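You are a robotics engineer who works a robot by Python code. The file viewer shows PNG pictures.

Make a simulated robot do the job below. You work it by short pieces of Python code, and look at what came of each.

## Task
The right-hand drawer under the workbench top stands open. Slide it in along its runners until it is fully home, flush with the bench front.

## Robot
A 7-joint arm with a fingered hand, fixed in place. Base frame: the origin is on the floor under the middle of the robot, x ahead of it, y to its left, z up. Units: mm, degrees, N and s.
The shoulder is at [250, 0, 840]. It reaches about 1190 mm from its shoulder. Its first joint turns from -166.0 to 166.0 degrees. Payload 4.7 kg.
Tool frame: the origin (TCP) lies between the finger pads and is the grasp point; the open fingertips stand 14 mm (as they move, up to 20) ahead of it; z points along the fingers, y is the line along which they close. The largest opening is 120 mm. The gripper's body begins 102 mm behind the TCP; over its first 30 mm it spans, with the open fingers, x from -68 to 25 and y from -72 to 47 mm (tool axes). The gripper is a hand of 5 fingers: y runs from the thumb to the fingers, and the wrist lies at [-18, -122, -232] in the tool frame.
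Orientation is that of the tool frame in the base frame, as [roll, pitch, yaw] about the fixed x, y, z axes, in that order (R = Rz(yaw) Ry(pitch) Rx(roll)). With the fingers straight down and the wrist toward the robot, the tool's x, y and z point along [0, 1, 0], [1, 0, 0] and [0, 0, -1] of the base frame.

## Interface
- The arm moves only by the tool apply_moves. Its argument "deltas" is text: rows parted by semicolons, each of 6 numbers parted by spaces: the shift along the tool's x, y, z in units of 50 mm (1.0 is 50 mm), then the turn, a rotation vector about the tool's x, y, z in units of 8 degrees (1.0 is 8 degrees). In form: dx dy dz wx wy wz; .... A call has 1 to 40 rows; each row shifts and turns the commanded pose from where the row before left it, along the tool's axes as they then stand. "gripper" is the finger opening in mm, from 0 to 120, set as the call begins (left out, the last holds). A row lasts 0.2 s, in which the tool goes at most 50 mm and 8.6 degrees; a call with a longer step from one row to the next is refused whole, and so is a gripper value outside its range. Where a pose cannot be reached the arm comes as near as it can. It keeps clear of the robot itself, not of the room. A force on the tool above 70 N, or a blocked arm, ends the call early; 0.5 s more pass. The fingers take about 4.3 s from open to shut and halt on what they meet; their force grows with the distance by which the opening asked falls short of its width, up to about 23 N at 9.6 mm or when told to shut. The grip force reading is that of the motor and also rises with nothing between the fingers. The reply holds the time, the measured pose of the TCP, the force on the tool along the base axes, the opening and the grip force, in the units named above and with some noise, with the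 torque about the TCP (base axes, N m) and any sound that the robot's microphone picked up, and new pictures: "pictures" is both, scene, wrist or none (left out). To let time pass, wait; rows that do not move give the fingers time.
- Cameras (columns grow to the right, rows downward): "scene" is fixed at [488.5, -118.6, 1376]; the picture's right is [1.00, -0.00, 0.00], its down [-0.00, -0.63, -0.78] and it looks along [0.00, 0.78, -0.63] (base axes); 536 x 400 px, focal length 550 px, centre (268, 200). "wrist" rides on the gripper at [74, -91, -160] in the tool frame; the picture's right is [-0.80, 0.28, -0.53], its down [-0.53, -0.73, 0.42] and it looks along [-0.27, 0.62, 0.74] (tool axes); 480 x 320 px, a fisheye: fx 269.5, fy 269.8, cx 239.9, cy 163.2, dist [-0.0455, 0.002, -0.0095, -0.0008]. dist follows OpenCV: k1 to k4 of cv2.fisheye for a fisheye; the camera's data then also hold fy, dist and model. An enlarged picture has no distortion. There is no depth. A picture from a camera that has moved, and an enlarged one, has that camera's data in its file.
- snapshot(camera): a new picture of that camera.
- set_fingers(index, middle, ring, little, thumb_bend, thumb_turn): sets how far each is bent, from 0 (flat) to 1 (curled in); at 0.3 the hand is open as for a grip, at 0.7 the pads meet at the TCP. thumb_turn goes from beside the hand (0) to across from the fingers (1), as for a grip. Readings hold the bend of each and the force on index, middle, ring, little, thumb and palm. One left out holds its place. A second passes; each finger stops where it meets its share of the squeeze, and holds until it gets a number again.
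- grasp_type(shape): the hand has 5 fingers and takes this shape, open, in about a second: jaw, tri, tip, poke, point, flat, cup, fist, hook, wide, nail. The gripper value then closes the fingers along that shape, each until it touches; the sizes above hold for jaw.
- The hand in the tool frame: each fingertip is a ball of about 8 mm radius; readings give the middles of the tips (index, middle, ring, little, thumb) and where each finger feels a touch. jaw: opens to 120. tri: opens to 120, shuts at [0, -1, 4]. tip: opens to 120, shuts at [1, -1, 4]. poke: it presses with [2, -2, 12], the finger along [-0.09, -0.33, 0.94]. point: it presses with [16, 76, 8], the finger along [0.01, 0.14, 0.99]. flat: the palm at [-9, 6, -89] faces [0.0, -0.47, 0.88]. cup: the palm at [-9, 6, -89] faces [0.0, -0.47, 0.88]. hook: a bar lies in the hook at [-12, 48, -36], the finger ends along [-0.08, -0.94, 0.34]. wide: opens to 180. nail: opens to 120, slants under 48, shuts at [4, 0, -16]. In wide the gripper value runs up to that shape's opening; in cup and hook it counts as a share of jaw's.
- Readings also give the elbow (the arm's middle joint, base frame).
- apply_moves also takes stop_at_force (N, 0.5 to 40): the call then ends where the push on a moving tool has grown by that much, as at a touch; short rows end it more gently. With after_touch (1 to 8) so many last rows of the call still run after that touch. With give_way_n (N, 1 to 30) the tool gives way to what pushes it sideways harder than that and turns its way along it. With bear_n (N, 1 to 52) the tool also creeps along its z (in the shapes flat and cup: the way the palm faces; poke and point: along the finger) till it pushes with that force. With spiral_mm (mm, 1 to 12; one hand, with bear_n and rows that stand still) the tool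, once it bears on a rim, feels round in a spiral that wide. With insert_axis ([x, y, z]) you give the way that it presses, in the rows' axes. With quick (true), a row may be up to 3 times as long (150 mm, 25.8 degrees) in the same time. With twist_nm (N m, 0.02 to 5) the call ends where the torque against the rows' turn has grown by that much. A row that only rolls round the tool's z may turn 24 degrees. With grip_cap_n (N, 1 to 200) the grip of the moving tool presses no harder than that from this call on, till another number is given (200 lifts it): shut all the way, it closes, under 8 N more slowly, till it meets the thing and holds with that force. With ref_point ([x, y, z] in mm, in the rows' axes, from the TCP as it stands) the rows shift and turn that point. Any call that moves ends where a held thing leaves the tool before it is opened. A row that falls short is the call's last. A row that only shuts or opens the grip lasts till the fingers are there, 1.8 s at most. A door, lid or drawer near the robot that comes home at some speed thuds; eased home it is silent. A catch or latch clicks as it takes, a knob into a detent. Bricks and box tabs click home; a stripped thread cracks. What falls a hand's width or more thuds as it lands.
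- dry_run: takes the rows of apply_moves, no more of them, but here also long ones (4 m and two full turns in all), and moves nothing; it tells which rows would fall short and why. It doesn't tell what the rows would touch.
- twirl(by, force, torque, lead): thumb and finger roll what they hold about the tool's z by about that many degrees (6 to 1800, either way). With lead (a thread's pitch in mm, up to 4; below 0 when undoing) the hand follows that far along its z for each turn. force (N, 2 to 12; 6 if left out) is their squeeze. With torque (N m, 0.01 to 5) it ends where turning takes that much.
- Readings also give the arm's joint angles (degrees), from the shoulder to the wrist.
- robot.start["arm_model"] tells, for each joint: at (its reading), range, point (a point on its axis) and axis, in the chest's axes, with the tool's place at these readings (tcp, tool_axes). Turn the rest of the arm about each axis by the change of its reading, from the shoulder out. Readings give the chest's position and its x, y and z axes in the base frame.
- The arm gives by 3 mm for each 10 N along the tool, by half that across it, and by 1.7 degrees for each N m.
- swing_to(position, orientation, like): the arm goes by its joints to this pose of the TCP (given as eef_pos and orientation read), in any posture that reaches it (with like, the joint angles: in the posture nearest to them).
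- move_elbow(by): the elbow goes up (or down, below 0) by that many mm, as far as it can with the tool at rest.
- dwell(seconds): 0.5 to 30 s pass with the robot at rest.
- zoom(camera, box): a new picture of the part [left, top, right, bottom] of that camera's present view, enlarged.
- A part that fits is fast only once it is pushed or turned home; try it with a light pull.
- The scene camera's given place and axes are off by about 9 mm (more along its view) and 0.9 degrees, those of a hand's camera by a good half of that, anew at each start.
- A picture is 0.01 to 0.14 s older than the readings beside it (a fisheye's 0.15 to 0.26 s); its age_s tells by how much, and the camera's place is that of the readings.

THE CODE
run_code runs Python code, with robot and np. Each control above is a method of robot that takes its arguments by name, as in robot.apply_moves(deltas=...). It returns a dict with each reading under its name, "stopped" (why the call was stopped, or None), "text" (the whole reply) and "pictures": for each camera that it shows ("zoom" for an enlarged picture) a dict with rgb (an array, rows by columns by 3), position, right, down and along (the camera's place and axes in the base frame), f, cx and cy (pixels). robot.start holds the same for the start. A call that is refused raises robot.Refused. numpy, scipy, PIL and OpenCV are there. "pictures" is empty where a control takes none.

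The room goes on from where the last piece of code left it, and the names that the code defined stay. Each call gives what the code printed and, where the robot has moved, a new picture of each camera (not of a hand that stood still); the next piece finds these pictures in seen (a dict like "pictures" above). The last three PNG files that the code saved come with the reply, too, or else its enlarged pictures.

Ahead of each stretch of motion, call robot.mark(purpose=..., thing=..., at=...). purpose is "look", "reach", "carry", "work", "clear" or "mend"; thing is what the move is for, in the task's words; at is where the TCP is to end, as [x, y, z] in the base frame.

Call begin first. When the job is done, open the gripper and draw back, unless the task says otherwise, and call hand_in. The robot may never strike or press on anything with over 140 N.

Request:
begin()

```text
The code runs in /workdir/runs/start0.
time_s: 0.0
eef_pos: [330.1, 520.2, 976.2]
orientation: [-180.0, 0.1, 90.1]
force: [0.6, 1.0, 0.9]
moment: [-0.03, 0.0, 0.02]
grip_width: 119.7
gripper_force: 0.1
shape: jaw
bend: [0.3, 0.3, 0.3, 0.3, 0.3, 0.97]
finger forces: [0.1, 0.1, 0.0, 0.0, 0.0, 0.0]
fingertips: [[7.8, 67.8, 3.8], [-12.8, 67.7, 4.6], [-32.9, 68.9, -0.2], [-50.9, 67.6, -22.2], [0.0, -68.5, 2.9]]
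joint angles: [-95.0, -0.6, 11.0, 99.6, -38.0, 77.1, 106.1]
elbow: [243.6, 80.9, 1316.5]
chest position: [251.2, 0.8, 840.7]
chest axes: [[1.0, 0.0, -0.0001], [0.0, 1.0, -0.0001], [0.0001, 0.0001, 1.0]]
at 0 s; pictures: scene, wrist
```

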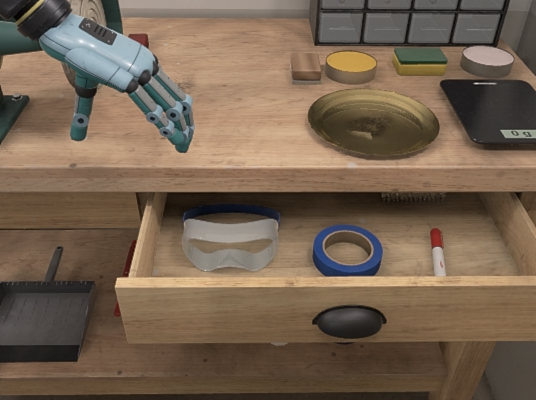

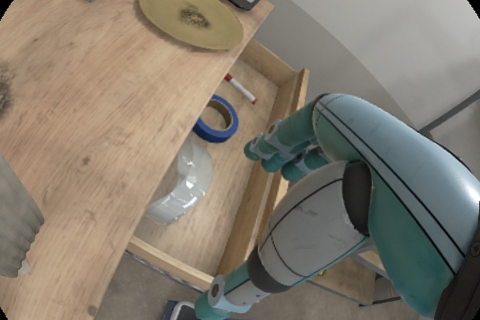

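```python
from PIL import Image
s=robot.start
print({k:v for k,v in s.items() if k not in('pictures','text')})
for k,p in s['pictures'].items():
    print(k,{a:b for a,b in p.items() if a!='rgb'})
    im=Image.fromarray(p['rgb']); im.resize((im.width*3,im.height*3),Image.LANCZOS).save(f'{k}0.png')
```

```text
{'stopped': None, 'time_s': 0.0, 'eef_pos': [330.1, 520.2, 976.2], 'orientation': [-180.0, 0.1, 90.1], 'force': [0.6, 1.0, 0.9], 'moment': [-0.03, 0.0, 0.02], 'grip_width': 119.7, 'gripper_force': 0.1, 'shape': 'jaw', 'bend': [0.3, 0.3, 0.3, 0.3, 0.3, 0.97], 'finger forces': [0.1, 0.1, 0.0, 0.0, 0.0, 0.0], 'fingertips': [[7.8, 67.8, 3.8], [-12.8, 67.7, 4.6], [-32.9, 68.9, -0.2], [-50.9, 67.6, -22.2], [0.0, -68.5, 2.9]], 'joint angles': [-95.0, -0.6, 11.0, 99.6, -38.0, 77.1, 106.1], 'elbow': [243.6, 80.9, 1316.5], 'chest position': [251.2, 0.8, 840.7], 'chest axes': [[1.0, 0.0, -0.0001], [0.0, 1.0, -0.0001], [0.0001, 0.0001, 1.0]], 'arm_model': {'at': [-94.96, -0.6, 10.95, 99.6, -37.96, 77.07, 106.09], 'range': [[-164.0, 164.0], [-84.0, 118.0], [-26.0, 95.0], [2.0, 147.0], [-164.0, 164.0], [-115.0, 115.0], [-172.0, 172.0]], 'point': [[0.0, -0.1, -159.9], [-0.1, -0.1, 0.1], [0.1, -2.7, 243.9], [-7.3, 82.6, 476.1], [-19.8, 226.6, 468.9], [-43.6, 502.0, 368.6], [-1.5, 502.0, 312.7]], 'axis': [[0.0001, 0.0001, -1.0], [-0.9963, -0.0864, -0.0001], [-0.9963, -0.0864, -0.0001], [-0.9963, -0.0864, -0.0001], [-0.0812, 0.9365, -0.341], [-0.7673, -0.2771, -0.5783], [0.6019, 0.0002, -0.7986]], 'slides': [False, False, False, False, False, False, False], 'tcp': [78.8, 519.9, 136.3], 'tool_axes': [[-0.0001, 1.0, 0.0002], [1.0, 0.0001, 0.0001], [0.0001, 0.0002, -1.0]]}}
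scene {'position': array([ 488.5, -118.6, 1376. ]), 'right': array([ 1.   , -0.003,  0.   ]), 'down': array([-0.0019, -0.6319, -0.775 ]), 'along': array([ 0.0024,  0.775 , -0.6319]), 'f': 549.5, 'cx': 268.0, 'cy': 200.0, 'age_s': 0.046}
wrist {'position': array([ 239.3,  595.3, 1136.4]), 'right': array([ 0.2801, -0.8034,  0.5256]), 'down': array([-0.7324, -0.5327, -0.424 ]), 'along': array([ 0.6206, -0.2661, -0.7376]), 'f': 269.5, 'cx': 239.9, 'cy': 163.2, 'fy': 269.8, 'dist': array([-0.0455,  0.002 , -0.0095, -0.0008]), 'model': 'fisheye', 'age_s': 0.215}
at 0 s; pictures: scene0.png, wrist0.png
```

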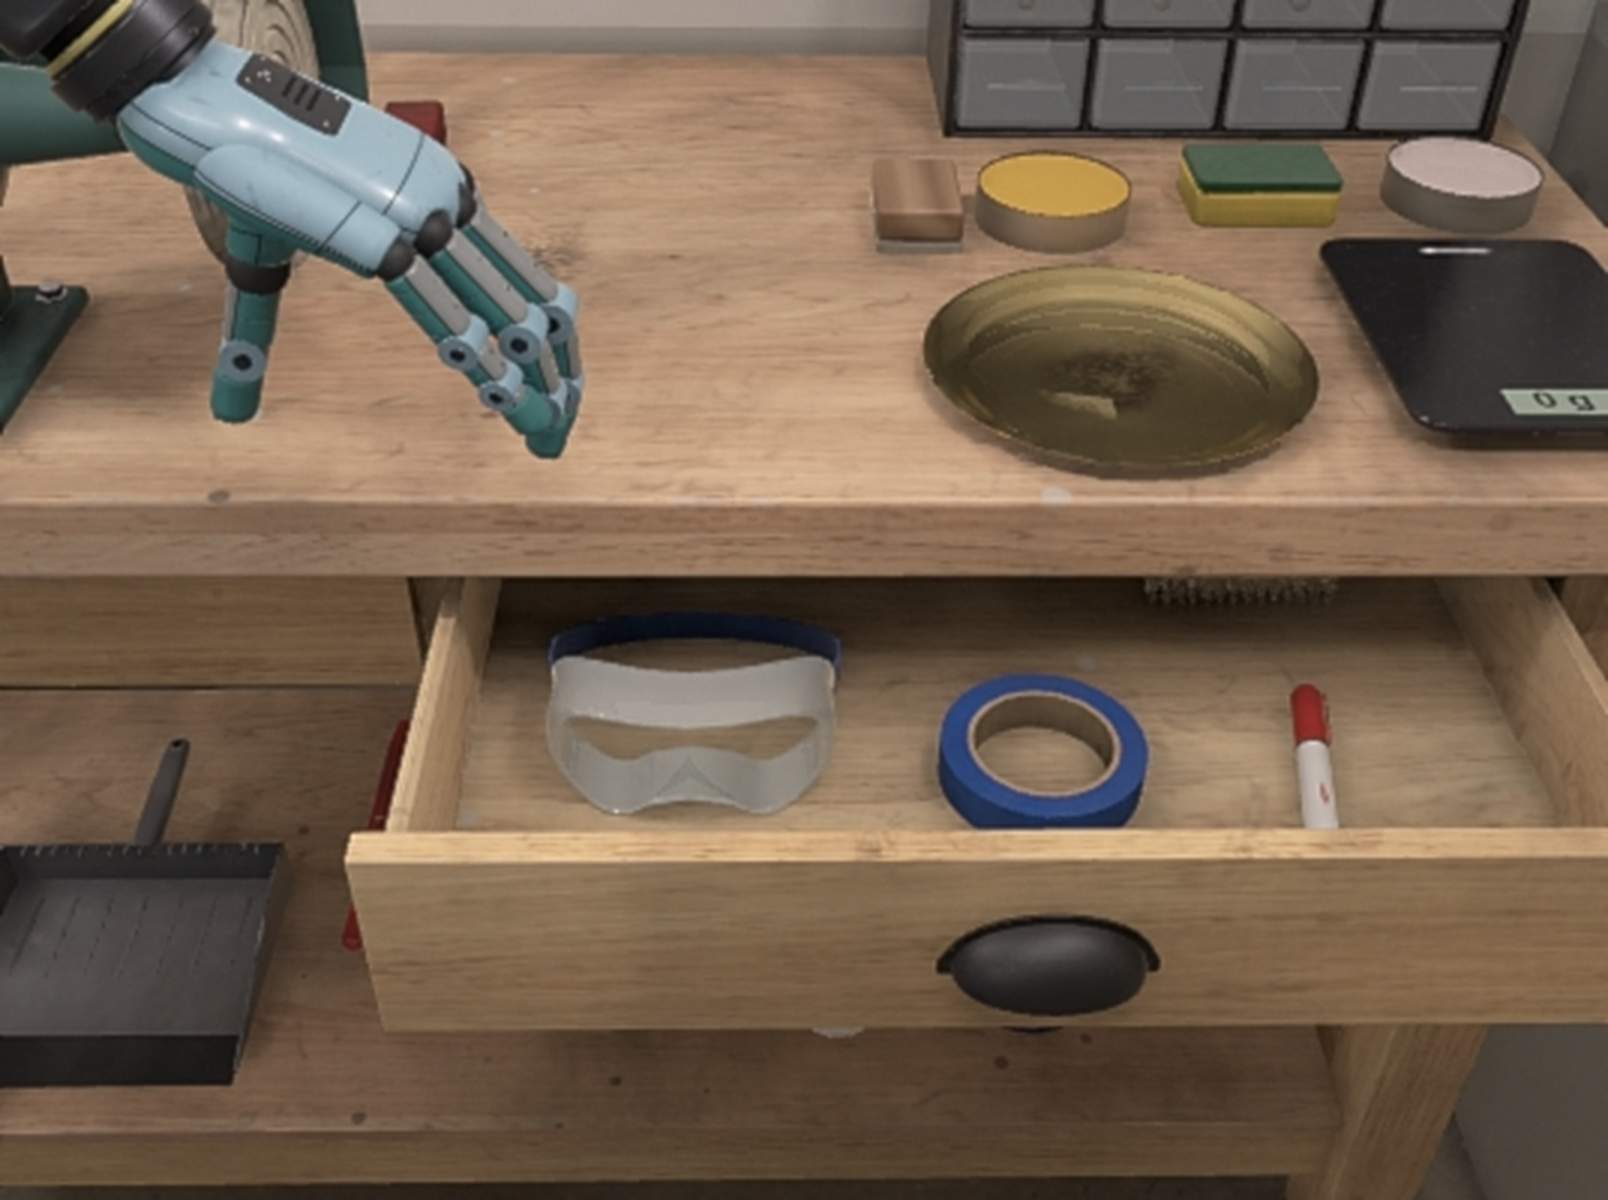

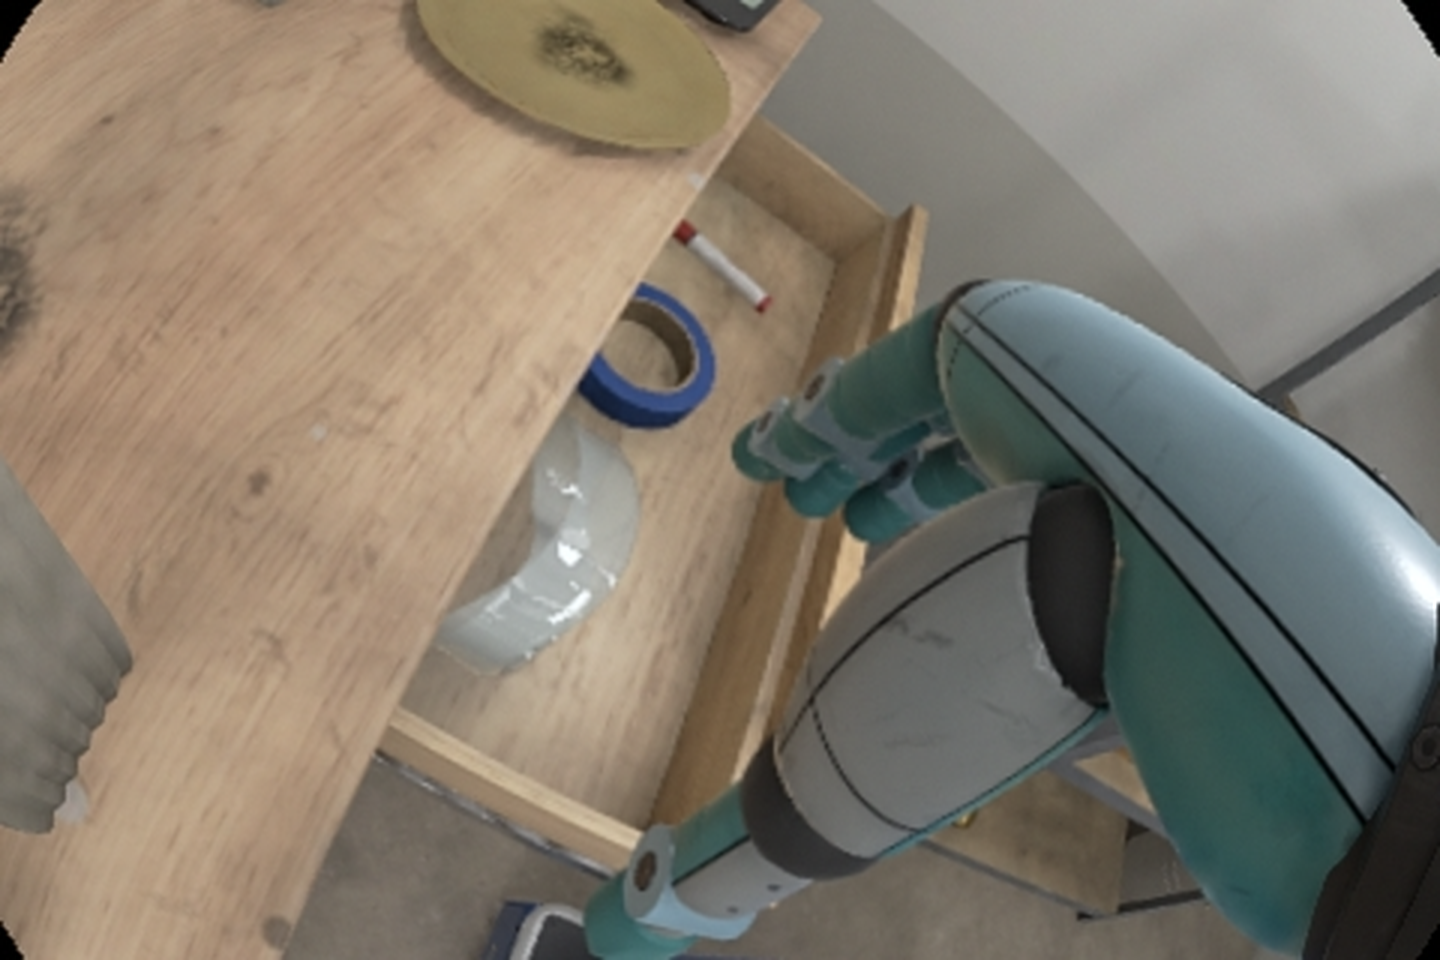

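```python
import cv2
S=s['pictures']['scene']; W=s['pictures']['wrist']
def ray(p,u,v):
    if p.get('model')=='fisheye':
        K=np.array([[p['f'],0,p['cx']],[0,p['fy'],p['cy']],[0,0,1.]])
        x,y=cv2.fisheye.undistortPoints(np.array([[[u,v]]],float),K,np.array(p['dist'],float))[0,0]
    else:
        x=(u-p['cx'])/p['f']; y=(v-p['cy'])/p['f']
    d=np.array(p['along'])+x*np.array(p['right'])+y*np.array(p['down'])
    return np.array(p['position'],float),d/np.linalg.norm(d)
def proj(p,X):
    d=np.array(X,float)-p['position']; c=np.array([d@p['right'],d@p['down'],d@p['along']])
    if p.get('model')=='fisheye':
        r=np.hypot(c[0],c[1]); th=np.arctan2(r,c[2]); k=p['dist']
        td=th*(1+k[0]*th**2+k[1]*th**4+k[2]*th**6+k[3]*th**8)
        return np.array([p['cx']+p['f']*td*c[0]/r,p['cy']+p['fy']*td*c[1]/r])
    return np.array([p['cx']+p['f']*c[0]/c[2],p['cy']+p['f']*c[1]/c[2]])
def tri(*rs):
    A=np.zeros((3,3));b=np.zeros(3)
    for o,d in rs:
        M=np.eye(3)-np.outer(d,d);A+=M;b+=M@o
    X=np.linalg.solve(A,b)
    return X.round(1),[round(float(np.linalg.norm(np.cross(X-o,d))),1) for o,d in rs]
def hit(r,ax,val):
    o,d=r; return (o+d*(val-o[ax])/d[ax]).round(1)
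for n,a,b in [('tape',(1044,742),(647,340)),('pen cap edge',(1313,740),(692,237)),('white spot',(1056,495),(697,181)),('dark spot',(219,496),(277,933)),('plate',(1105,375),(580,52)),('white2',(535,190),(0,0))]:
    print(n,tri(ray(S,a[0]/3,a[1]/3),ray(W,b[0]/3,b[1]/3)))
# check with fingertips
from scipy.spatial.transform import Rotation as Rot
R0=Rot.from_euler('xyz',s['orientation'],degrees=True).as_matrix()
for t in s['fingertips']:
    X=np.array(s['eef_pos'])+R0@np.array(t); print(proj(S,X)*3,proj(W,X)*3)
z=robot.zoom(camera='scene',box=[90,160,250,360])
z2=robot.zoom(camera='scene',box=[376,160,536,360])
z3=robot.zoom(camera='wrist',box=[190,0,340,130])
```

```text
tape (array([629.5, 540.4, 747.6]), [10.4, 10.4])
pen cap edge (array([779.8, 550.9, 734.9]), [6.4, 6.4])
white spot (array([624.5, 580.9, 882.7]), [6.4, 6.4])
dark spot (array([204.3, 577.6, 880.8]), [15.2, 15.2])
plate (array([663.2, 686.2, 889.9]), [5.3, 5.3])
white2 (array([340.1, 788.1, 985.5]), [33.3, 33.3])
[602.18855465 391.36245065] [761.17497865 452.77101875]
[597.96403411 417.29773223] [813.3550705  491.35325925]
[595.60730639 433.01081086] [873.23681803 516.46646294]
[584.36132414 412.72418426] [963.48301691 521.13558481]
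[300.32052861 399.56498969] [631.40687776 920.76900146]
at 0 s; pictures: 002_zoom.png, 003_zoom.png, 004_zoom.png
```

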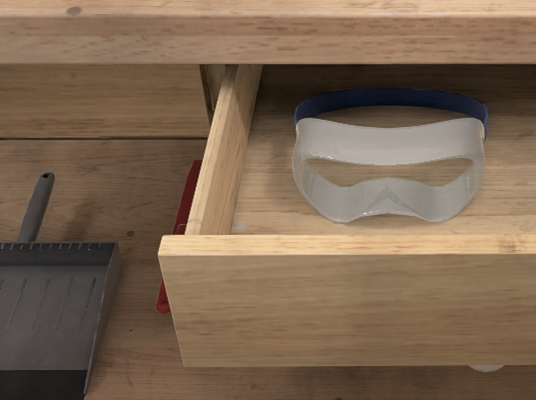

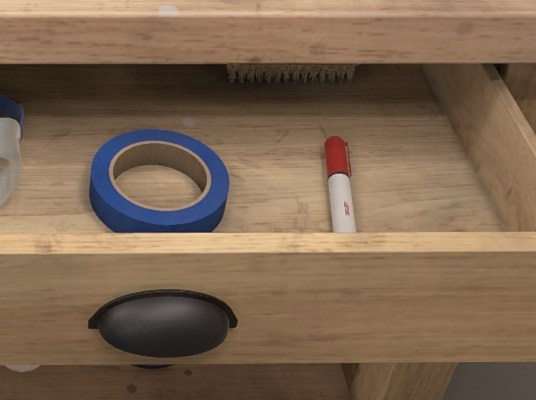

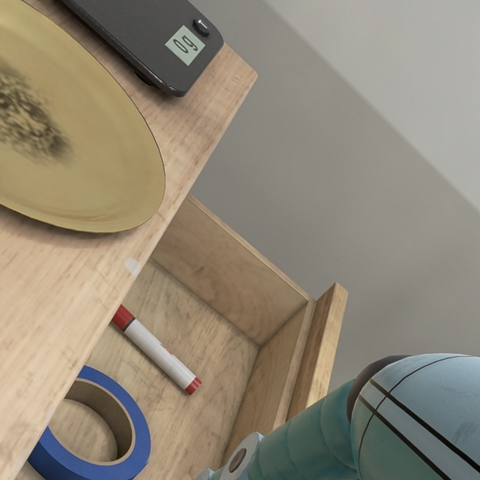

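```python
Z={}
def zz(name,cam,box,scale=2):
    r=robot.zoom(camera=cam,box=box); p=r['pictures']['zoom']; Z[name]=p
    im=Image.fromarray(p['rgb']); im.resize((im.width*scale,im.height*scale),Image.LANCZOS).save(name+'.png')
    print(name,p['rgb'].shape,{a:b for a,b in p.items() if a!='rgb'})
    return p
zz('a','scene',[55,70,215,190])
zz('b','wrist',[70,170,230,320])
zz('c','wrist',[190,10,330,150])
```

```text
a (400, 536, 3) {'position': array([ 488.5, -118.6, 1376. ]), 'right': array([ 1.   , -0.003,  0.   ]), 'down': array([-0.0019, -0.6319, -0.775 ]), 'along': array([ 0.0024,  0.775 , -0.6319]), 'f': 1831.7, 'cx': 711.3, 'cy': 433.3, 'age_s': 0.046}
b (480, 480, 3) {'position': array([ 239.3,  595.3, 1136.4]), 'right': array([ 0.2801, -0.8034,  0.5256]), 'down': array([-0.7324, -0.5327, -0.424 ]), 'along': array([ 0.6206, -0.2661, -0.7376]), 'f': 547.3, 'cx': 500.0, 'cy': 2.3, 'age_s': 0.215}
c (480, 480, 3) {'position': array([ 239.3,  595.3, 1136.4]), 'right': array([ 0.2801, -0.8034,  0.5256]), 'down': array([-0.7324, -0.5327, -0.424 ]), 'along': array([ 0.6206, -0.2661, -0.7376]), 'f': 752.0, 'cx': 168.6, 'cy': 516.7, 'age_s': 0.215}
at 0 s; pictures: a.png, b.png, c.png
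```

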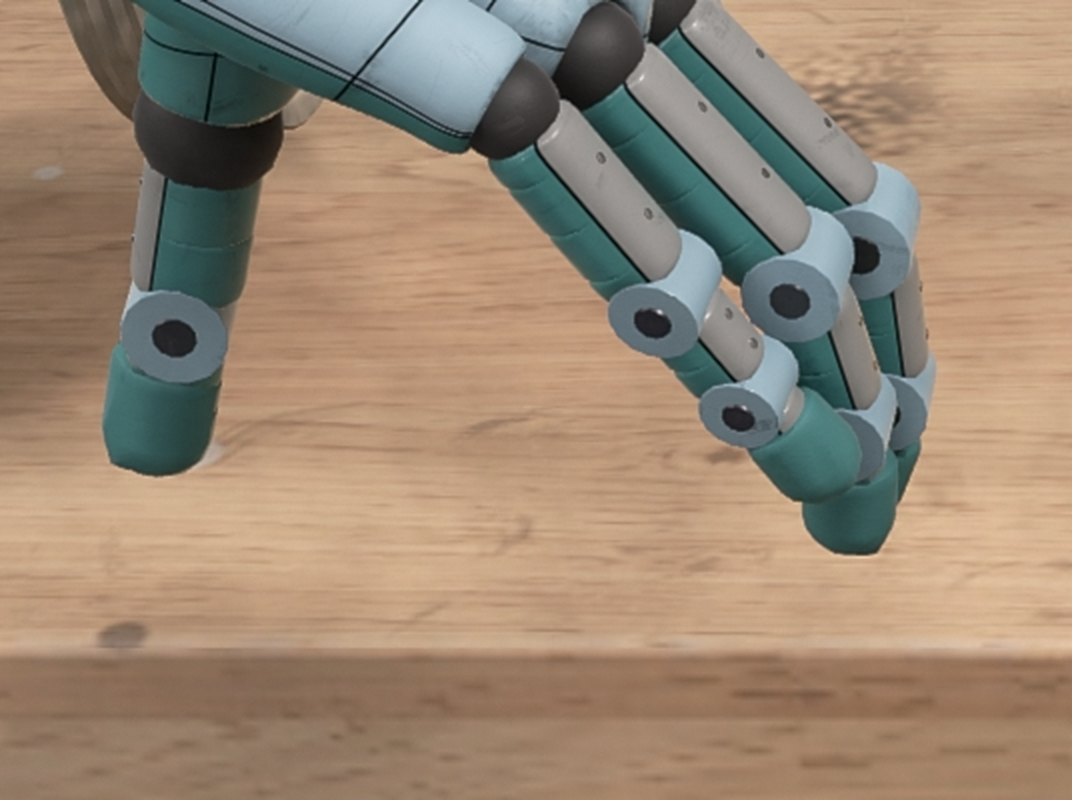

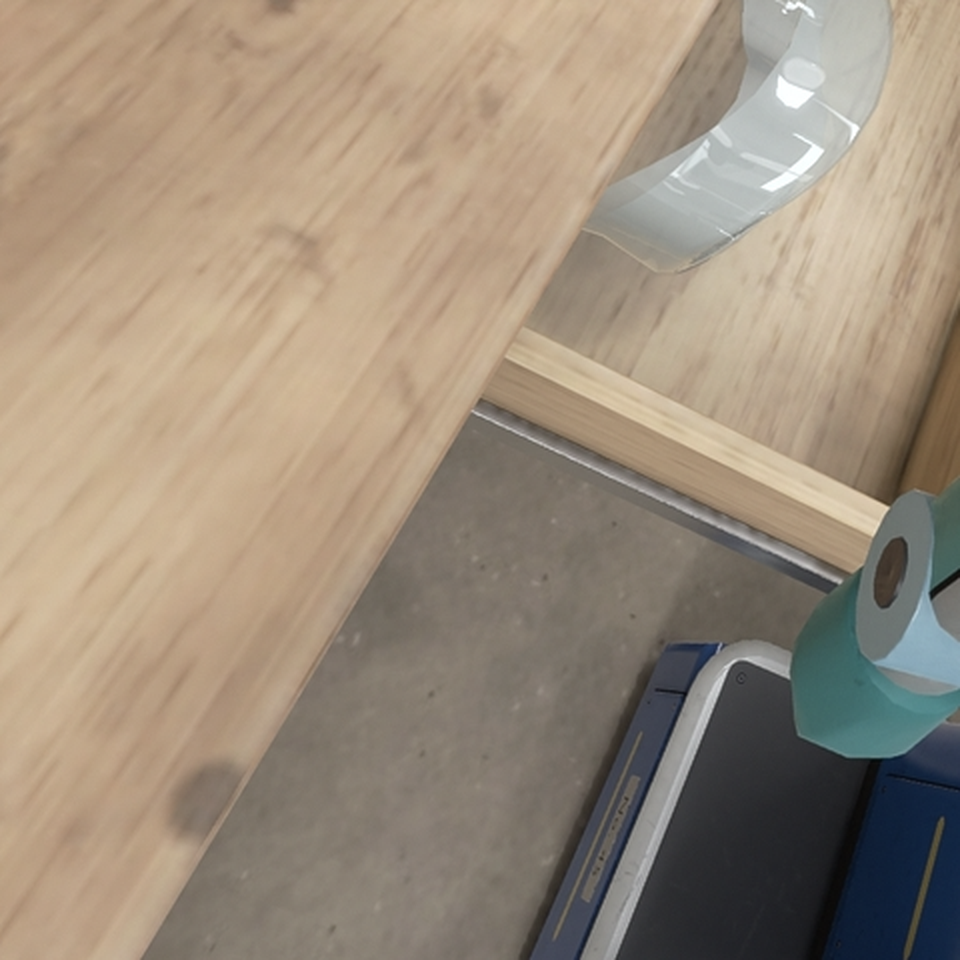

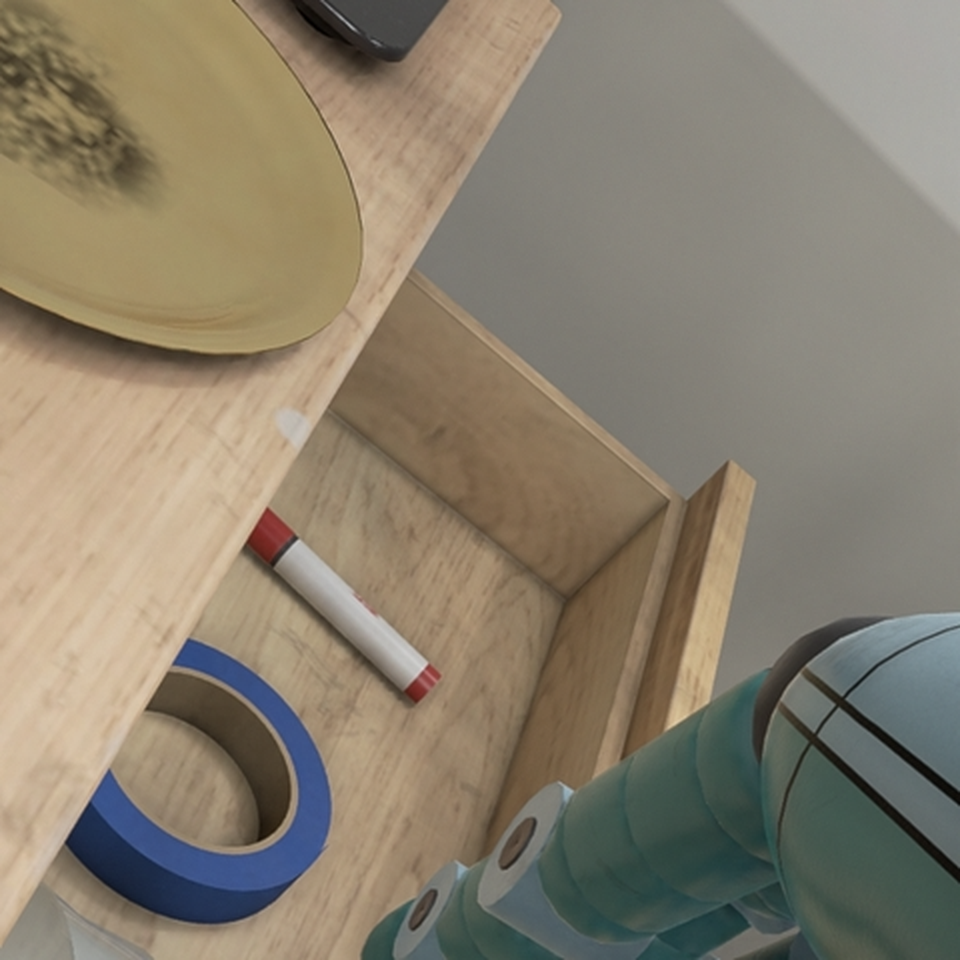

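```python
from scipy.optimize import least_squares
def adj(p,d):
    q=dict(p); Rr=Rot.from_rotvec(np.radians(d[3:6])).as_matrix()
    q['position']=np.array(p['position'])+d[:3]
    for k in('right','down','along'): q[k]=Rr@np.array(p[k])
    return q
tips=[np.array(s['eef_pos'])+R0@np.array(t) for t in s['fingertips']]
A,B,C=Z['a'],Z['b'],Z['c']
known=[(0,A,(160/2,424/2),tips[4],3),(0,A,(850/2,508/2),tips[2],3),(0,A,(815/2,456/2),tips[3],3),
       (1,W,(762/3,452/3),tips[0],2),(1,W,(813/3,489/3),tips[1],2),(1,W,(872/3,514/3),tips[2],2),(1,W,(632/3,917/3),tips[4],3)]
pts={'dark':([(0,A,(123/2,634/2),1.5),(1,B,(210/2,802/2),2)],True),
     'knot':([(0,A,(728/2,455/2),2),(1,W,(258/3,483/3),1)],True),
     'w2':([(0,A,(203/2,455/2),4),(1,W,(70/3,800/3),2)],True),
     'white':([(0,S,(1056/3,495/3),.6),(1,C,(293/2,427/2),2)],True),
     'tape':([(0,S,(1044/3,742/3),.6),(1,C,(198/2,760/2),4)],False),
     'pen':([(0,S,(1313/3,742/3),.8),(1,C,(285/2,551/2),2)],False)}
names=list(pts)
# lines: front edge of bench top
benchS=[(0,A,(0,652/2)),(0,A,(1070/2,655/2)),(0,S,(1600/3,503/3)),(0,S,(800/3,503/3))]
benchW=[(1,B,(142/2,958/2)),(1,B,(716/2,0)),(1,C,(558/2,12/2)),(1,C,(2/2,942/2))]
# drawer front: top outer edge, top inner edge
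dO=[(0,S,(347/3,864/3)),(0,S,(1600/3,856/3)),(1,C,(756/2,481/2)),(1,C,(712/2,700/2))]
dI=[(0,S,(351/3,835/3)),(0,S,(1600/3,828/3)),(1,C,(730/2,460/2)),(1,C,(666/2,725/2))]
def ldist(cam,p,uv,P,dv):
    o,d=ray(p,*uv); n=np.cross(d,dv); n/=np.linalg.norm(n); return (P-o)@n
def res(x):
    D=[x[:6],x[6:12]]; r=list(x[:3]/9)+list(x[3:6]/.9)+list(x[6:9]/5)+list(x[9:12]/.5)
    zt,yb,yaw,yd,zd,th=x[12:18]
    for c,p,uv,X,sg in known: r+=list((proj(adj(p,D[c]),X)-uv)/sg)
    for i,n in enumerate(names):
        X=x[18+3*i:21+3*i]
        for c,p,uv,sg in pts[n][0]: r+=list((proj(adj(p,D[c]),X)-uv)/sg)
        if pts[n][1]: r.append((X[2]-zt)/.3)
    dv=np.array([np.cos(np.radians(yaw)),np.sin(np.radians(yaw)),0])
    for c,p,uv in benchS+benchW: r.append(ldist(c,adj(p,D[c]),uv,np.array([600,yb,zt]),dv)/1.5)
    for c,p,uv in dO: r.append(ldist(c,adj(p,D[c]),uv,np.array([600,yd,zd]),dv)/1)
    for c,p,uv in dI: r.append(ldist(c,adj(p,D[c]),uv,np.array([600,yd+th,zd]),dv)/1)
    return np.array(r)
x0=np.r_[np.zeros(12),880,575,0,400,830,18,np.tile([500,580,850],len(names))]
sol=least_squares(res,x0); x=sol.x
cov=np.linalg.inv(sol.jac.T@sol.jac)
print(x[:18].round(2)); print(np.sqrt(np.diag(cov))[:18].round(2)); print(x[18:].reshape(-1,3).round(1)); print(sol.fun.round(1))
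DS,DW=x[:6],x[6:12]
S1=adj(S,DS); zt,yb,yaw,yd,zd,th=x[12:18]
for n,uv in [('TL',(347,864)),('BL',(385,1030)),('B',(1050,1026)),('handleL',(938,968)),('handleR',(1160,965)),('handle top',(1048,915))]:
    print(n,hit(ray(S1,uv[0]/3,uv[1]/3),1,yd))
print('TR',hit(ray(adj(C,DW),756/2,481/2),2,zd))
print('bench lower edge',hit(ray(S1,800/3,576/3),1,yb))
zb=hit(ray(S1,385/3,1030/3),1,yd)[2]
print('left drawer bottom right',hit(ray(S1,420/3,684/3),2,zb))
```

```text
[ 3.1800e+00  1.3600e+01 -7.4400e+00  5.0000e-02 -9.1000e-01 -1.0600e+00
 -1.7400e+00 -2.4000e-01 -2.0000e-01  8.0000e-02 -2.8000e-01 -3.0000e-02
  8.7744e+02  5.7810e+02  5.0000e-02  3.8224e+02  8.2463e+02  1.7330e+01]
[4.79 5.46 6.02 0.43 0.25 0.38 1.45 2.   1.89 0.44 0.26 0.35 1.74 2.01
 0.36 2.46 2.35 0.91]
[[217.9 582.1 877.5]
 [345.5 659.  877.4]
 [216.9 659.1 877.4]
 [644.  583.2 877.5]
 [646.8 542.3 741.4]
 [799.3 551.4 730.6]]
[ 0.4  1.5 -0.8  0.1 -1.  -1.2 -0.3 -0.  -0.   0.2 -0.6 -0.1  1.   0.3
 -1.2 -0.6  0.1  0.4 -0.2 -0.2 -0.   0.1  0.1  0.1  0.1 -0.   0.2  0.8
 -0.4 -0.1  0.3  0.1 -0.2  0.   0.2 -0.  -0.4 -0.2  0.3 -0.4 -0.   0.2
  0.4 -0.6  0.3  0.2 -0.   0.   0.  -0.1 -0.5  0.7  0.2 -1.  -0.6 -1.1
 -0.6 -0.5  0.4  0.6  0.5  0.1  0.1  0.2  0.  -0.3 -0.2 -0.2 -0.4  0.7]
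TL [312.1 382.2 824.5]
BL [311.6 382.2 706.5]
B [632.1 382.2 705.3]
handleL [574.6 382.2 750.3]
handleR [678.8 382.2 751.4]
handle top [622.1 382.2 787.7]
TR [938.1 382.5 824.6]
bench lower edge [512.8 578.1 829. ]
left drawer bottom right [289.1 629.8 706.5]
at 0 s; pictures: none, as the robot has not moved
```

```python
zz('d','scene',[110,180,200,247])
zz('e','scene',[446,170,536,237])
zz('f','scene',[400,300,536,400])
W1=adj(W,DW)
for uv in [(1085,917),(1200,895),(930,845)]:
    print(hit(ray(W1,uv[0]/3,uv[1]/3),2,0))
print(ray(W1,1260/3,395/3),ray(W1,1430/3,280/3))
```

```text
d (400, 536, 3) {'position': array([ 488.5, -118.6, 1376. ]), 'right': array([ 1.   , -0.003,  0.   ]), 'down': array([-0.0019, -0.6319, -0.775 ]), 'along': array([ 0.0024,  0.775 , -0.6319]), 'f': 3272.6, 'cx': 941.0, 'cy': 119.6, 'age_s': 0.046}
e (400, 536, 3) {'position': array([ 488.5, -118.6, 1376. ]), 'right': array([ 1.   , -0.003,  0.   ]), 'down': array([-0.0019, -0.6319, -0.775 ]), 'along': array([ 0.0024,  0.775 , -0.6319]), 'f': 3272.6, 'cx': -1060.1, 'cy': 179.2, 'age_s': 0.046}
f (400, 536, 3) {'position': array([ 488.5, -118.6, 1376. ]), 'right': array([ 1.   , -0.003,  0.   ]), 'down': array([-0.0019, -0.6319, -0.775 ]), 'along': array([ 0.0024,  0.775 , -0.6319]), 'f': 2165.7, 'cx': -520.2, 'cy': -388.2, 'age_s': 0.046}
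[  711.1 -1084.4     0. ]
[  906.7 -1763.7     0. ]
[ 735.5 -492.7    0. ]
(array([ 237.56293561,  595.06495683, 1136.20172515]), array([ 0.73473903, -0.65224717, -0.18636573])) (array([ 237.56293561,  595.06495683, 1136.20172515]), array([ 0.74415085, -0.66143849,  0.09348068]))
at 0 s; pictures: d.png, e.png, f.png
```

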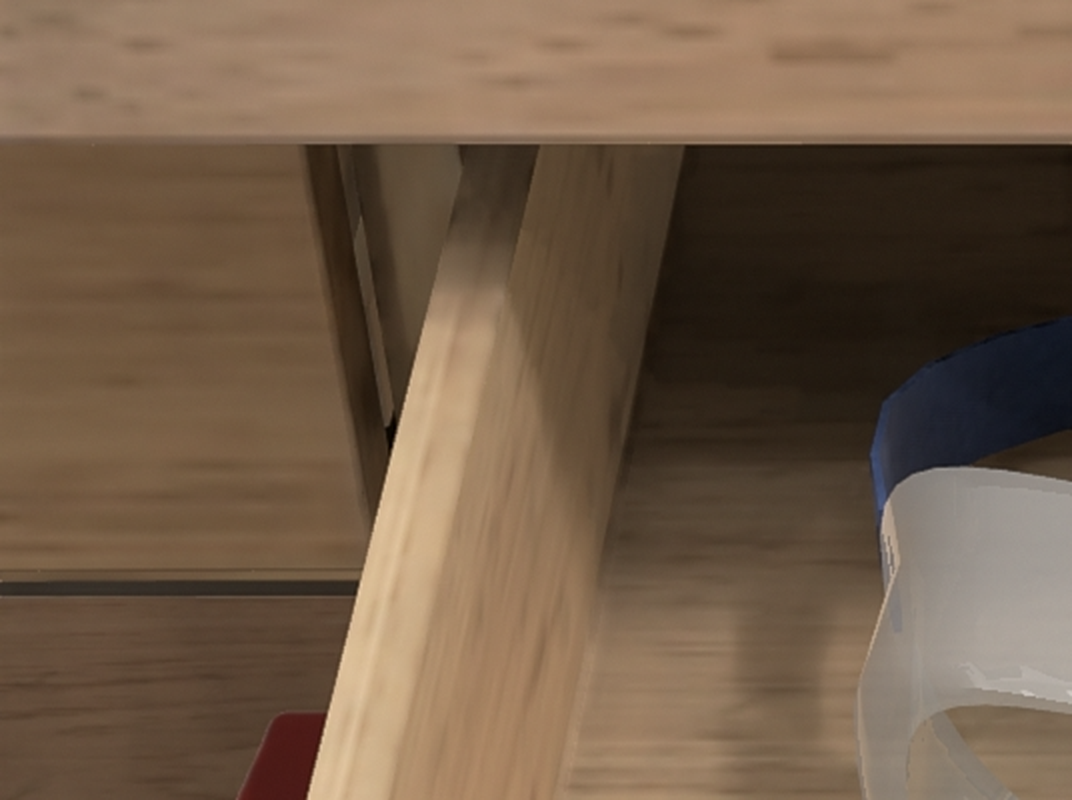

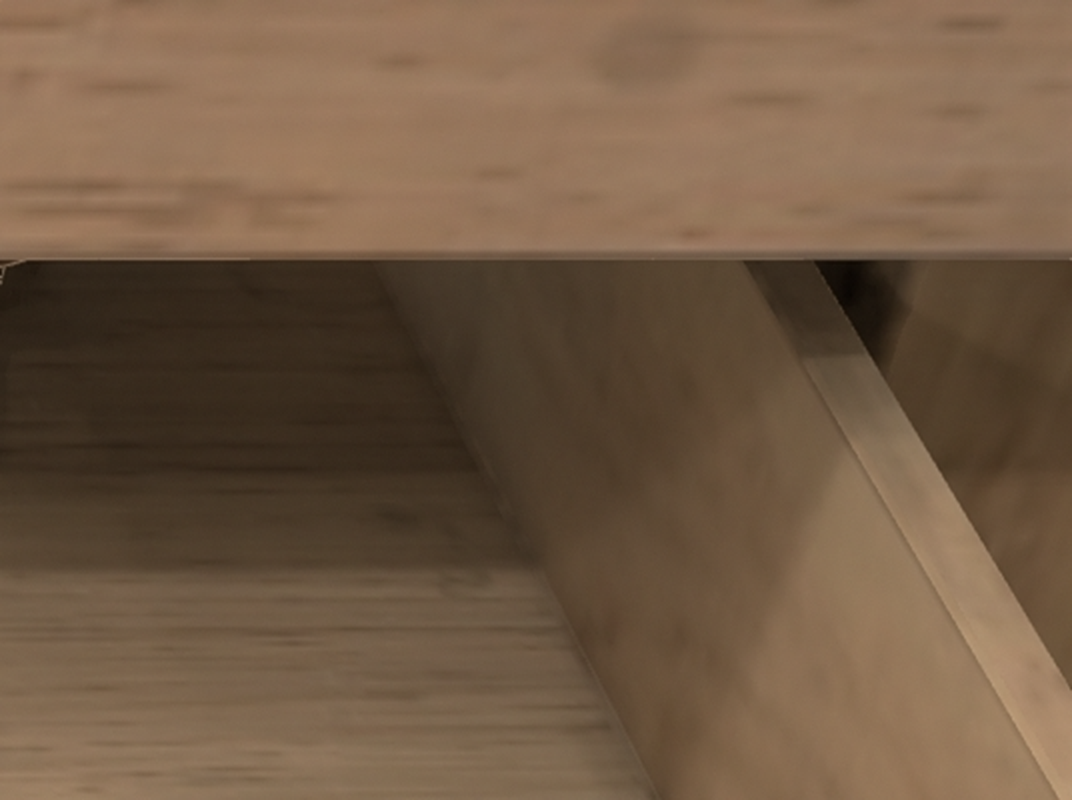

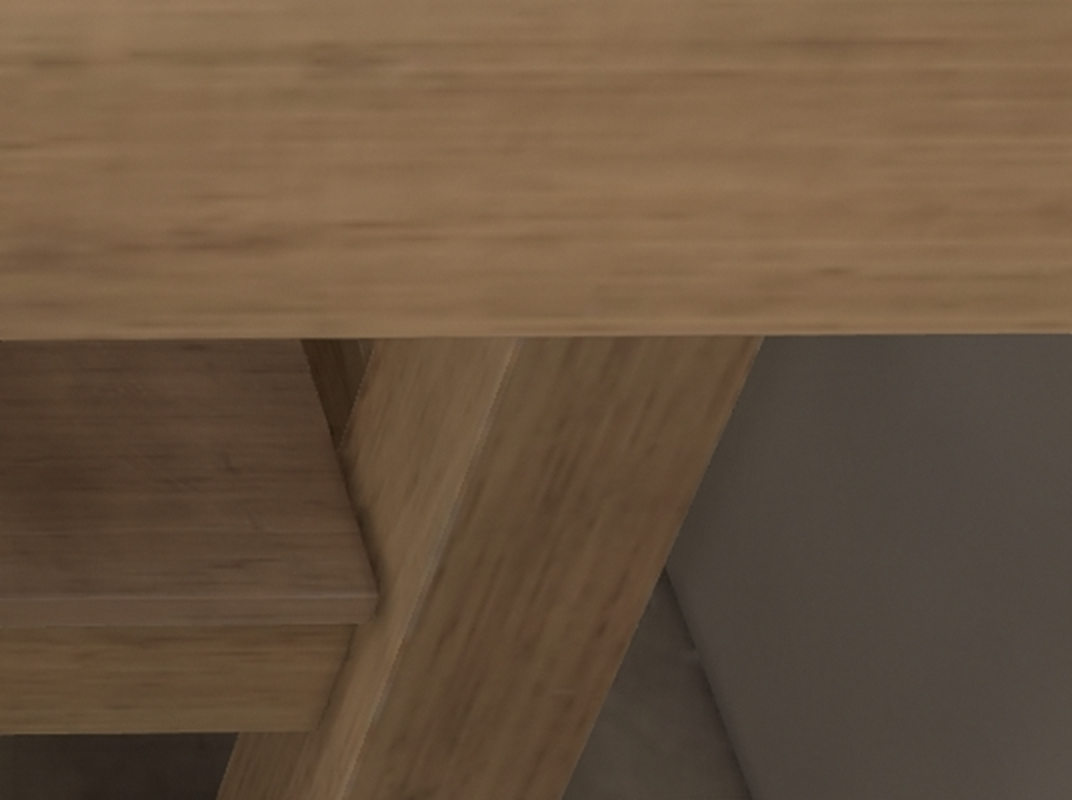

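```python
D_=adj(Z['d'],DS);E_=adj(Z['e'],DS);F_=adj(Z['f'],DS)
for v in (570,581): print('left drawer bottom',hit(ray(D_,180/2,v/2),2,706.3))
for yy in (600,610,620,630): print(yy,hit(ray(D_,303/2,146/2),1,yy),hit(ray(E_,920/2,262/2),1,yy),hit(ray(F_,518/2,340/2),1,yy),hit(ray(F_,765/2,338/2),1,yy))
print('bench right corner',hit(ray(adj(C,DW),558/2,12/2),2,zt))
from scipy.spatial.transform import Slerp
def Rof(r): return Rot.from_euler('xyz',r['orientation'],degrees=True).as_matrix()
def rows(P,Rs):
    out=[]
    for i in range(len(P)-1):
        d=Rs[i].T@(P[i+1]-P[i])/50; w=np.degrees(Rot.from_matrix(Rs[i].T@Rs[i+1]).as_rotvec())/8
        out.append(' '.join(f'{v:.4f}' for v in np.r_[d,w]))
    return '; '.join(out)
P0=np.array(s['eef_pos'])
def bez(ctrl,t):
    c=[np.array(k,float) for k in ctrl]
    while len(c)>1: c=[(1-t)*a+t*b for a,b in zip(c[:-1],c[1:])]
    return c[0]
def plan(xp,theta,yawd=0,n=16,zp=752):
    R1=Rot.from_euler('z',yawd,degrees=True).as_matrix()@Rot.from_euler('x',theta,degrees=True).as_matrix()@np.array([[0,1,0],[1,0,0],[0,0,-1.]])
    sl=Slerp([0,1],Rot.from_matrix([R0,R1]))
    ts=np.linspace(0,1,n+1)
    P=[bez([P0,[ (P0[0]+xp)/2,400,960],[xp,320,860],[xp,345,zp]],t) for t in ts]; Rs=list(sl(ts).as_matrix())
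    return P,Rs
for xp in (535,625,715):
  for theta in (65,75):
    P,Rs=plan(xp,theta)
    for k in range(6): P.append(P[-1]+[0,45,0]);Rs.append(Rs[-1])
    print(xp,theta,robot.dry_run(deltas=rows(P,Rs))['text'])
```

```text
left drawer bottom [262.5 630.7 706.3]
left drawer bottom [262.9 628.2 706.3]
600 [300.2 600.  811.6] [938.5 600.  811.4] [941.5 600.  406.9] [1008.8  600.   406.9]
610 [297.4 610.  803.7] [944.9 610.  803.5] [947.9 610.  393.3] [1016.1  610.   393.3]
620 [294.7 620.  795.8] [951.2 620.  795.6] [954.3 620.  379.6] [1023.4  620.   379.6]
630 [292.  630.  787.9] [957.6 630.  787.7] [960.7 630.  366. ] [1030.8  630.   366. ]
bench right corner [1056.2  579.2  877.4]
535 65 every row is in reach
fingertips at the last pose, as now bent (base frame): [[602.0, 621.0, 757.0], [602.0, 614.0, 738.0], [603.0, 601.0, 722.0], [601.0, 573.0, 715.0], [465.0, 618.0, 751.0]]
535 75 every row is in reach
fingertips at the last pose, as now bent (base frame): [[602.0, 620.0, 757.0], [602.0, 616.0, 738.0], [603.0, 606.0, 720.0], [601.0, 580.0, 708.0], [465.0, 618.0, 751.0]]
625 65 every row is in reach
fingertips at the last pose, as now bent (base frame): [[692.0, 621.0, 757.0], [692.0, 614.0, 738.0], [693.0, 601.0, 722.0], [691.0, 573.0, 715.0], [555.0, 618.0, 751.0]]
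625 75 every row is in reach
fingertips at the last pose, as now bent (base frame): [[692.0, 620.0, 757.0], [692.0, 616.0, 738.0], [693.0, 606.0, 719.0], [691.0, 580.0, 708.0], [555.0, 617.0, 751.0]]
715 65 every row is in reach
fingertips at the last pose, as now bent (base frame): [[782.0, 621.0, 757.0], [782.0, 614.0, 738.0], [783.0, 601.0, 722.0], [781.0, 573.0, 715.0], [645.0, 618.0, 751.0]]
715 75 every row is in reach
fingertips at the last pose, as now bent (base frame): [[782.0, 620.0, 757.0], [782.0, 616.0, 737.0], [783.0, 606.0, 719.0], [781.0, 580.0, 708.0], [645.0, 617.0, 751.0]]
at 0 s; pictures: scene, wrist
```

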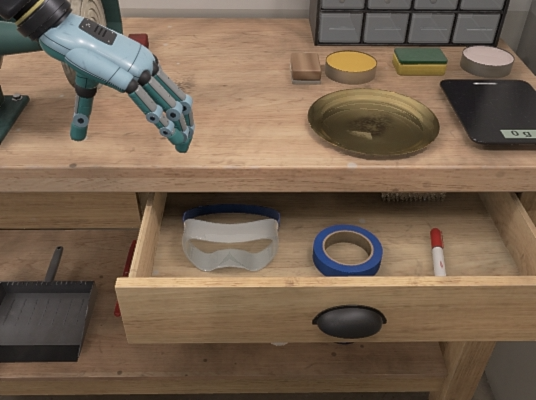

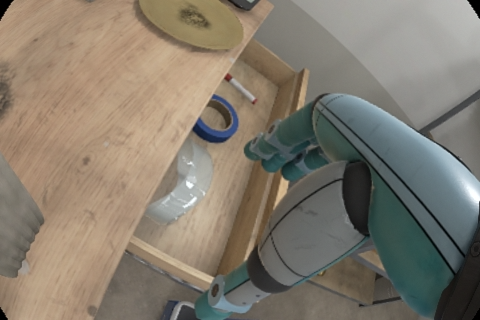

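```python
am=s['arm_model']; ch=np.array(s['chest position'])
def fk(q):
    R=np.eye(3);t=np.zeros(3);pts=[]
    for i in range(7):
        p=np.array(am['point'][i]);a=np.array(am['axis'][i])
        pts.append(R@p+t+ch)
        Ri=Rot.from_rotvec(a/np.linalg.norm(a)*np.radians(q[i]-am['at'][i])).as_matrix()
        t=t+R@(p-Ri@p);R=R@Ri
    return R@np.array(am['tcp'])+t+ch,R@np.array(am['tool_axes']).T,pts
def ik(q,P,R):
    q=np.array(q,float)
    def e(q):
        p,r,_=fk(q);return np.r_[p-P,300*Rot.from_matrix(r@R.T).as_rotvec()]
    lo,hi=np.array(am['range']).T
    return least_squares(lambda z:np.r_[e(z),.05*(z-q)],np.clip(q,lo+.01,hi-.01),bounds=(lo,hi)).x
def Rpush(theta,yawd): return Rot.from_euler('z',yawd,degrees=True).as_matrix()@Rot.from_euler('x',theta,degrees=True).as_matrix()@np.array([[0,1,0],[1,0,0],[0,0,-1.]])
def plan2(xp,theta,yawd,n=22,zp=762,ye=352):
    R1=Rpush(theta,yawd)
    ctrl=[P0,[xp-80,390,950],[xp,322,880],[xp,318,zp+5],[xp,ye,zp]]
    tt=np.linspace(0,1,400);c=np.array([bez(ctrl,t) for t in tt]);L=np.r_[0,np.cumsum(np.linalg.norm(np.diff(c,axis=0),axis=1))]
    u=np.linspace(0,1,n+1);u=0.25*u+0.75*(3*u**2-2*u**3)
    P=[bez(ctrl,np.interp(k*L[-1],L,tt)) for k in u]
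    return P,list(Slerp([0,1],Rot.from_matrix([R0,R1]))(u).as_matrix())
hp=np.array([[a,b,c] for a in np.linspace(-68,28,6) for b in np.linspace(-79,86,6) for c in np.linspace(-154,16,8)])
def bd(X,lo,hi): return np.linalg.norm(np.maximum(0,np.maximum(np.array(lo)-X,X-np.array(hi))),axis=1).min()
for xp,theta,yawd in[(520,70,0),(520,70,10),(520,65,15),(725,70,0)]:
    P,Rs=plan2(xp,theta,yawd)
    print(xp,theta,yawd,'clear',min(bd(p+hp@r.T,[312,382,706],[938,600,825]) for p,r in zip(P[:-4],Rs[:-4])).round(0))
    q=am['at']
    for p,r in zip(P,Rs): q=ik(q,p,r)
    print(' q',q.round(0),[k.round(0).tolist() for k in fk(q)[2][2:]])
    for k in range(1,7): q=ik(q,P[-1]+[0,44*k,0],Rs[-1])
    print(' q',q.round(0),[k.round(0).tolist() for k in fk(q)[2][2:]])
    pe=P[-1]+[0,264,0]
    print(' top clear',bd(pe+hp@Rs[-1].T,[-500,578,829],[1056,1200,877]).round(0),'cam',(pe+Rs[-1]@[74,-91,-160]).round(0))
```

```text
520 70 0 clear 20.0
 q [-41. -80.  95. 121. -19. -32.  91.] [[70.0, -156.0, 883.0], [148.0, -88.0, 1108.0], [244.0, -6.0, 1037.0], [398.0, 128.0, 825.0], [440.0, 180.0, 806.0]]
 q [-69. -32.  93.  79.  30. -37.  58.] [[206.0, -119.0, 1049.0], [289.0, 101.0, 1128.0], [331.0, 215.0, 1050.0], [398.0, 392.0, 825.0], [440.0, 444.0, 806.0]]
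 top clear 22.0 cam [429. 491. 886.]
520 70 10 clear 7.0
 q [-30. -67.  92. 117. -46. -44. 105.] [[58.0, -112.0, 938.0], [180.0, -40.0, 1140.0], [283.0, 19.0, 1057.0], [438.0, 110.0, 825.0], [471.0, 169.0, 806.0]]
 q [-63. -33.  94.  78.   4. -33.  75.] [[192.0, -117.0, 1046.0], [297.0, 93.0, 1125.0], [352.0, 202.0, 1048.0], [438.0, 374.0, 825.0], [471.0, 433.0, 806.0]]
 top clear 18.0 cam [452. 477. 886.]
520 65 15 clear 0.0
 q [-28. -29.  62. 128. -44. -55.  89.] [[146.0, -54.0, 1054.0], [294.0, 23.0, 1237.0], [371.0, 64.0, 1121.0], [458.0, 110.0, 844.0], [486.0, 169.0, 820.0]]
 q [-61. -10.  62.  99.  -6. -41.  78.] [[231.0, -36.0, 1081.0], [336.0, 154.0, 1199.0], [388.0, 247.0, 1100.0], [458.0, 374.0, 844.0], [486.0, 433.0, 820.0]]
 top clear 7.0 cam [462. 483. 897.]
725 70 0 clear 21.0
 q [-20. -15.  66. 104. -39. -53.  94.] [[190.0, -21.0, 1076.0], [393.0, 52.0, 1197.0], [484.0, 85.0, 1091.0], [603.0, 128.0, 825.0], [645.0, 180.0, 806.0]]
 q [-48.   1.  62.  81.  -5. -39.  81.] [[255.0, 5.0, 1085.0], [414.0, 182.0, 1155.0], [490.0, 266.0, 1066.0], [603.0, 392.0, 825.0], [645.0, 444.0, 806.0]]
 top clear 22.0 cam [634. 491. 886.]
at 0 s; pictures: none, as the robot has not moved
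```

```python
P,Rs=plan2(722,75,0,n=22,zp=760,ye=352)
d=rows(P,Rs)
print(max(np.linalg.norm(np.diff(P,axis=0),axis=1)), [bd(p+hp@r.T,[312,382,706],[938,600,825]).round(0) for p,r in zip(P,Rs)])
t=robot.dry_run(deltas=d)['text'];print(t)
if t.startswith('every row'):
    robot.mark(purpose='reach',thing='front of the right-hand drawer',at=[722,352,760])
    r=robot.apply_moves(deltas=d,gripper=0)
    print(r['text'])
```

```text
33.441425912646814 [np.float64(135.0), np.float64(133.0), np.float64(130.0), np.float64(126.0), np.float64(120.0), np.float64(114.0), np.float64(106.0), np.float64(98.0), np.float64(88.0), np.float64(78.0), np.float64(66.0), np.float64(55.0), np.float64(46.0), np.float64(42.0), np.float64(37.0), np.float64(33.0), np.float64(30.0), np.float64(27.0), np.float64(22.0), np.float64(23.0), np.float64(21.0), np.float64(14.0), np.float64(7.0)]
every row is in reach
fingertips at the last pose, as now bent (base frame): [[789.0, 357.0, 765.0], [789.0, 353.0, 745.0], [790.0, 343.0, 727.0], [787.0, 317.0, 716.0], [652.0, 355.0, 759.0]]
time_s: 5.0
eef_pos: [719.3, 351.6, 758.9]
orientation: [-179.7, -75.0, 89.8]
force: [0.0, -0.4, 0.0]
moment: [0.02, 0.0, 0.01]
grip_width: 0.0
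gripper_force: 4.1
shape: jaw
bend: [0.7, 0.71, 0.71, 0.71, 0.71, 1.0]
finger forces: [0.0, 0.0, 0.0, 0.0, 0.0, 0.1]
fingertips: [[7.1, 5.1, 5.5], [-12.3, 2.5, 3.0], [-32.8, 4.8, -0.8], [-51.0, 7.1, -13.3], [0.0, -5.6, 2.1]]
joint angles: [-19.5, -28.4, 85.2, 92.6, -41.1, -53.3, 100.9]
elbow: [354.4, 39.1, 1151.3]
joints allow a turn about the tool's z of: [50.0, -310.0]
chest position: [251.2, 0.7, 840.7]
chest axes: [[1.0, -0.0001, -0.0001], [0.0001, 1.0, -0.0001], [0.0001, 0.0001, 1.0]]
at 5 s; pictures: scene, wrist
```

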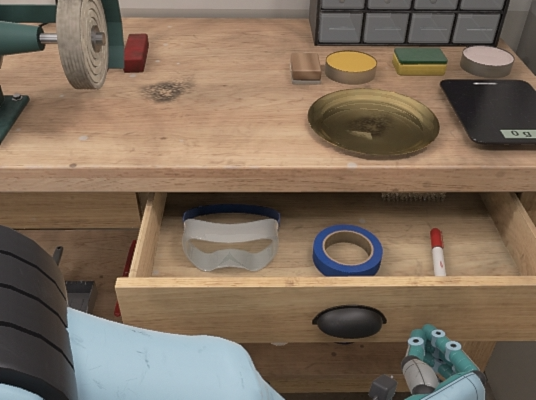

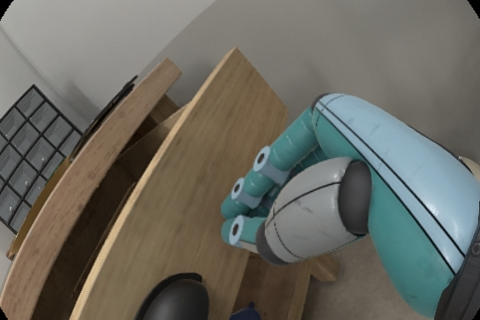

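```python
W2=seen['wrist'];Wa=adj(W2,DW)
Image.fromarray(W2['rgb']).resize((1440,960),Image.LANCZOS).save('w2.png')
zz('g','wrist',[10,150,180,320]);zz('h','wrist',[110,30,300,190])
for X in([938,382,824.6],[938,382,706],[1056,578,877.4],[1056,578,829],[679,382,751]): print(X,proj(W2,X)*3,proj(Z['h'],X)*2)
```

```text
g (480, 480, 3) {'position': array([627.6, 216.2, 871.1]), 'right': array([ 0.2804, -0.7146, -0.641 ]), 'down': array([-0.7327,  0.272 , -0.6238]), 'along': array([ 0.6201,  0.6445, -0.4473]), 'f': 329.9, 'cx': 554.5, 'cy': 62.5, 'age_s': 0.231}
h (480, 480, 3) {'position': array([627.6, 216.2, 871.1]), 'right': array([ 0.2804, -0.7146, -0.641 ]), 'down': array([-0.7327,  0.272 , -0.6238]), 'along': array([ 0.6201,  0.6445, -0.4473]), 'f': 565.9, 'cx': 337.3, 'cy': 381.5, 'age_s': 0.231}
[938, 382, 824.6] [715.87707623 131.359406  ] [668.80899986 220.93725796]
[938, 382, 706] [875.93693213 322.76270959] [900.19362938 522.36816615]
[1056, 578, 877.4] [508.31296312 163.66459432] [349.54179014 262.35353737]
[1056, 578, 829] [556.30370142 211.83811495] [430.96689598 349.30186863]
[679, 382, 751] [613.66588945 812.38004212] [ 515.3202907  1247.32663672]
at 5 s; pictures: w2.png, g.png, h.png
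```

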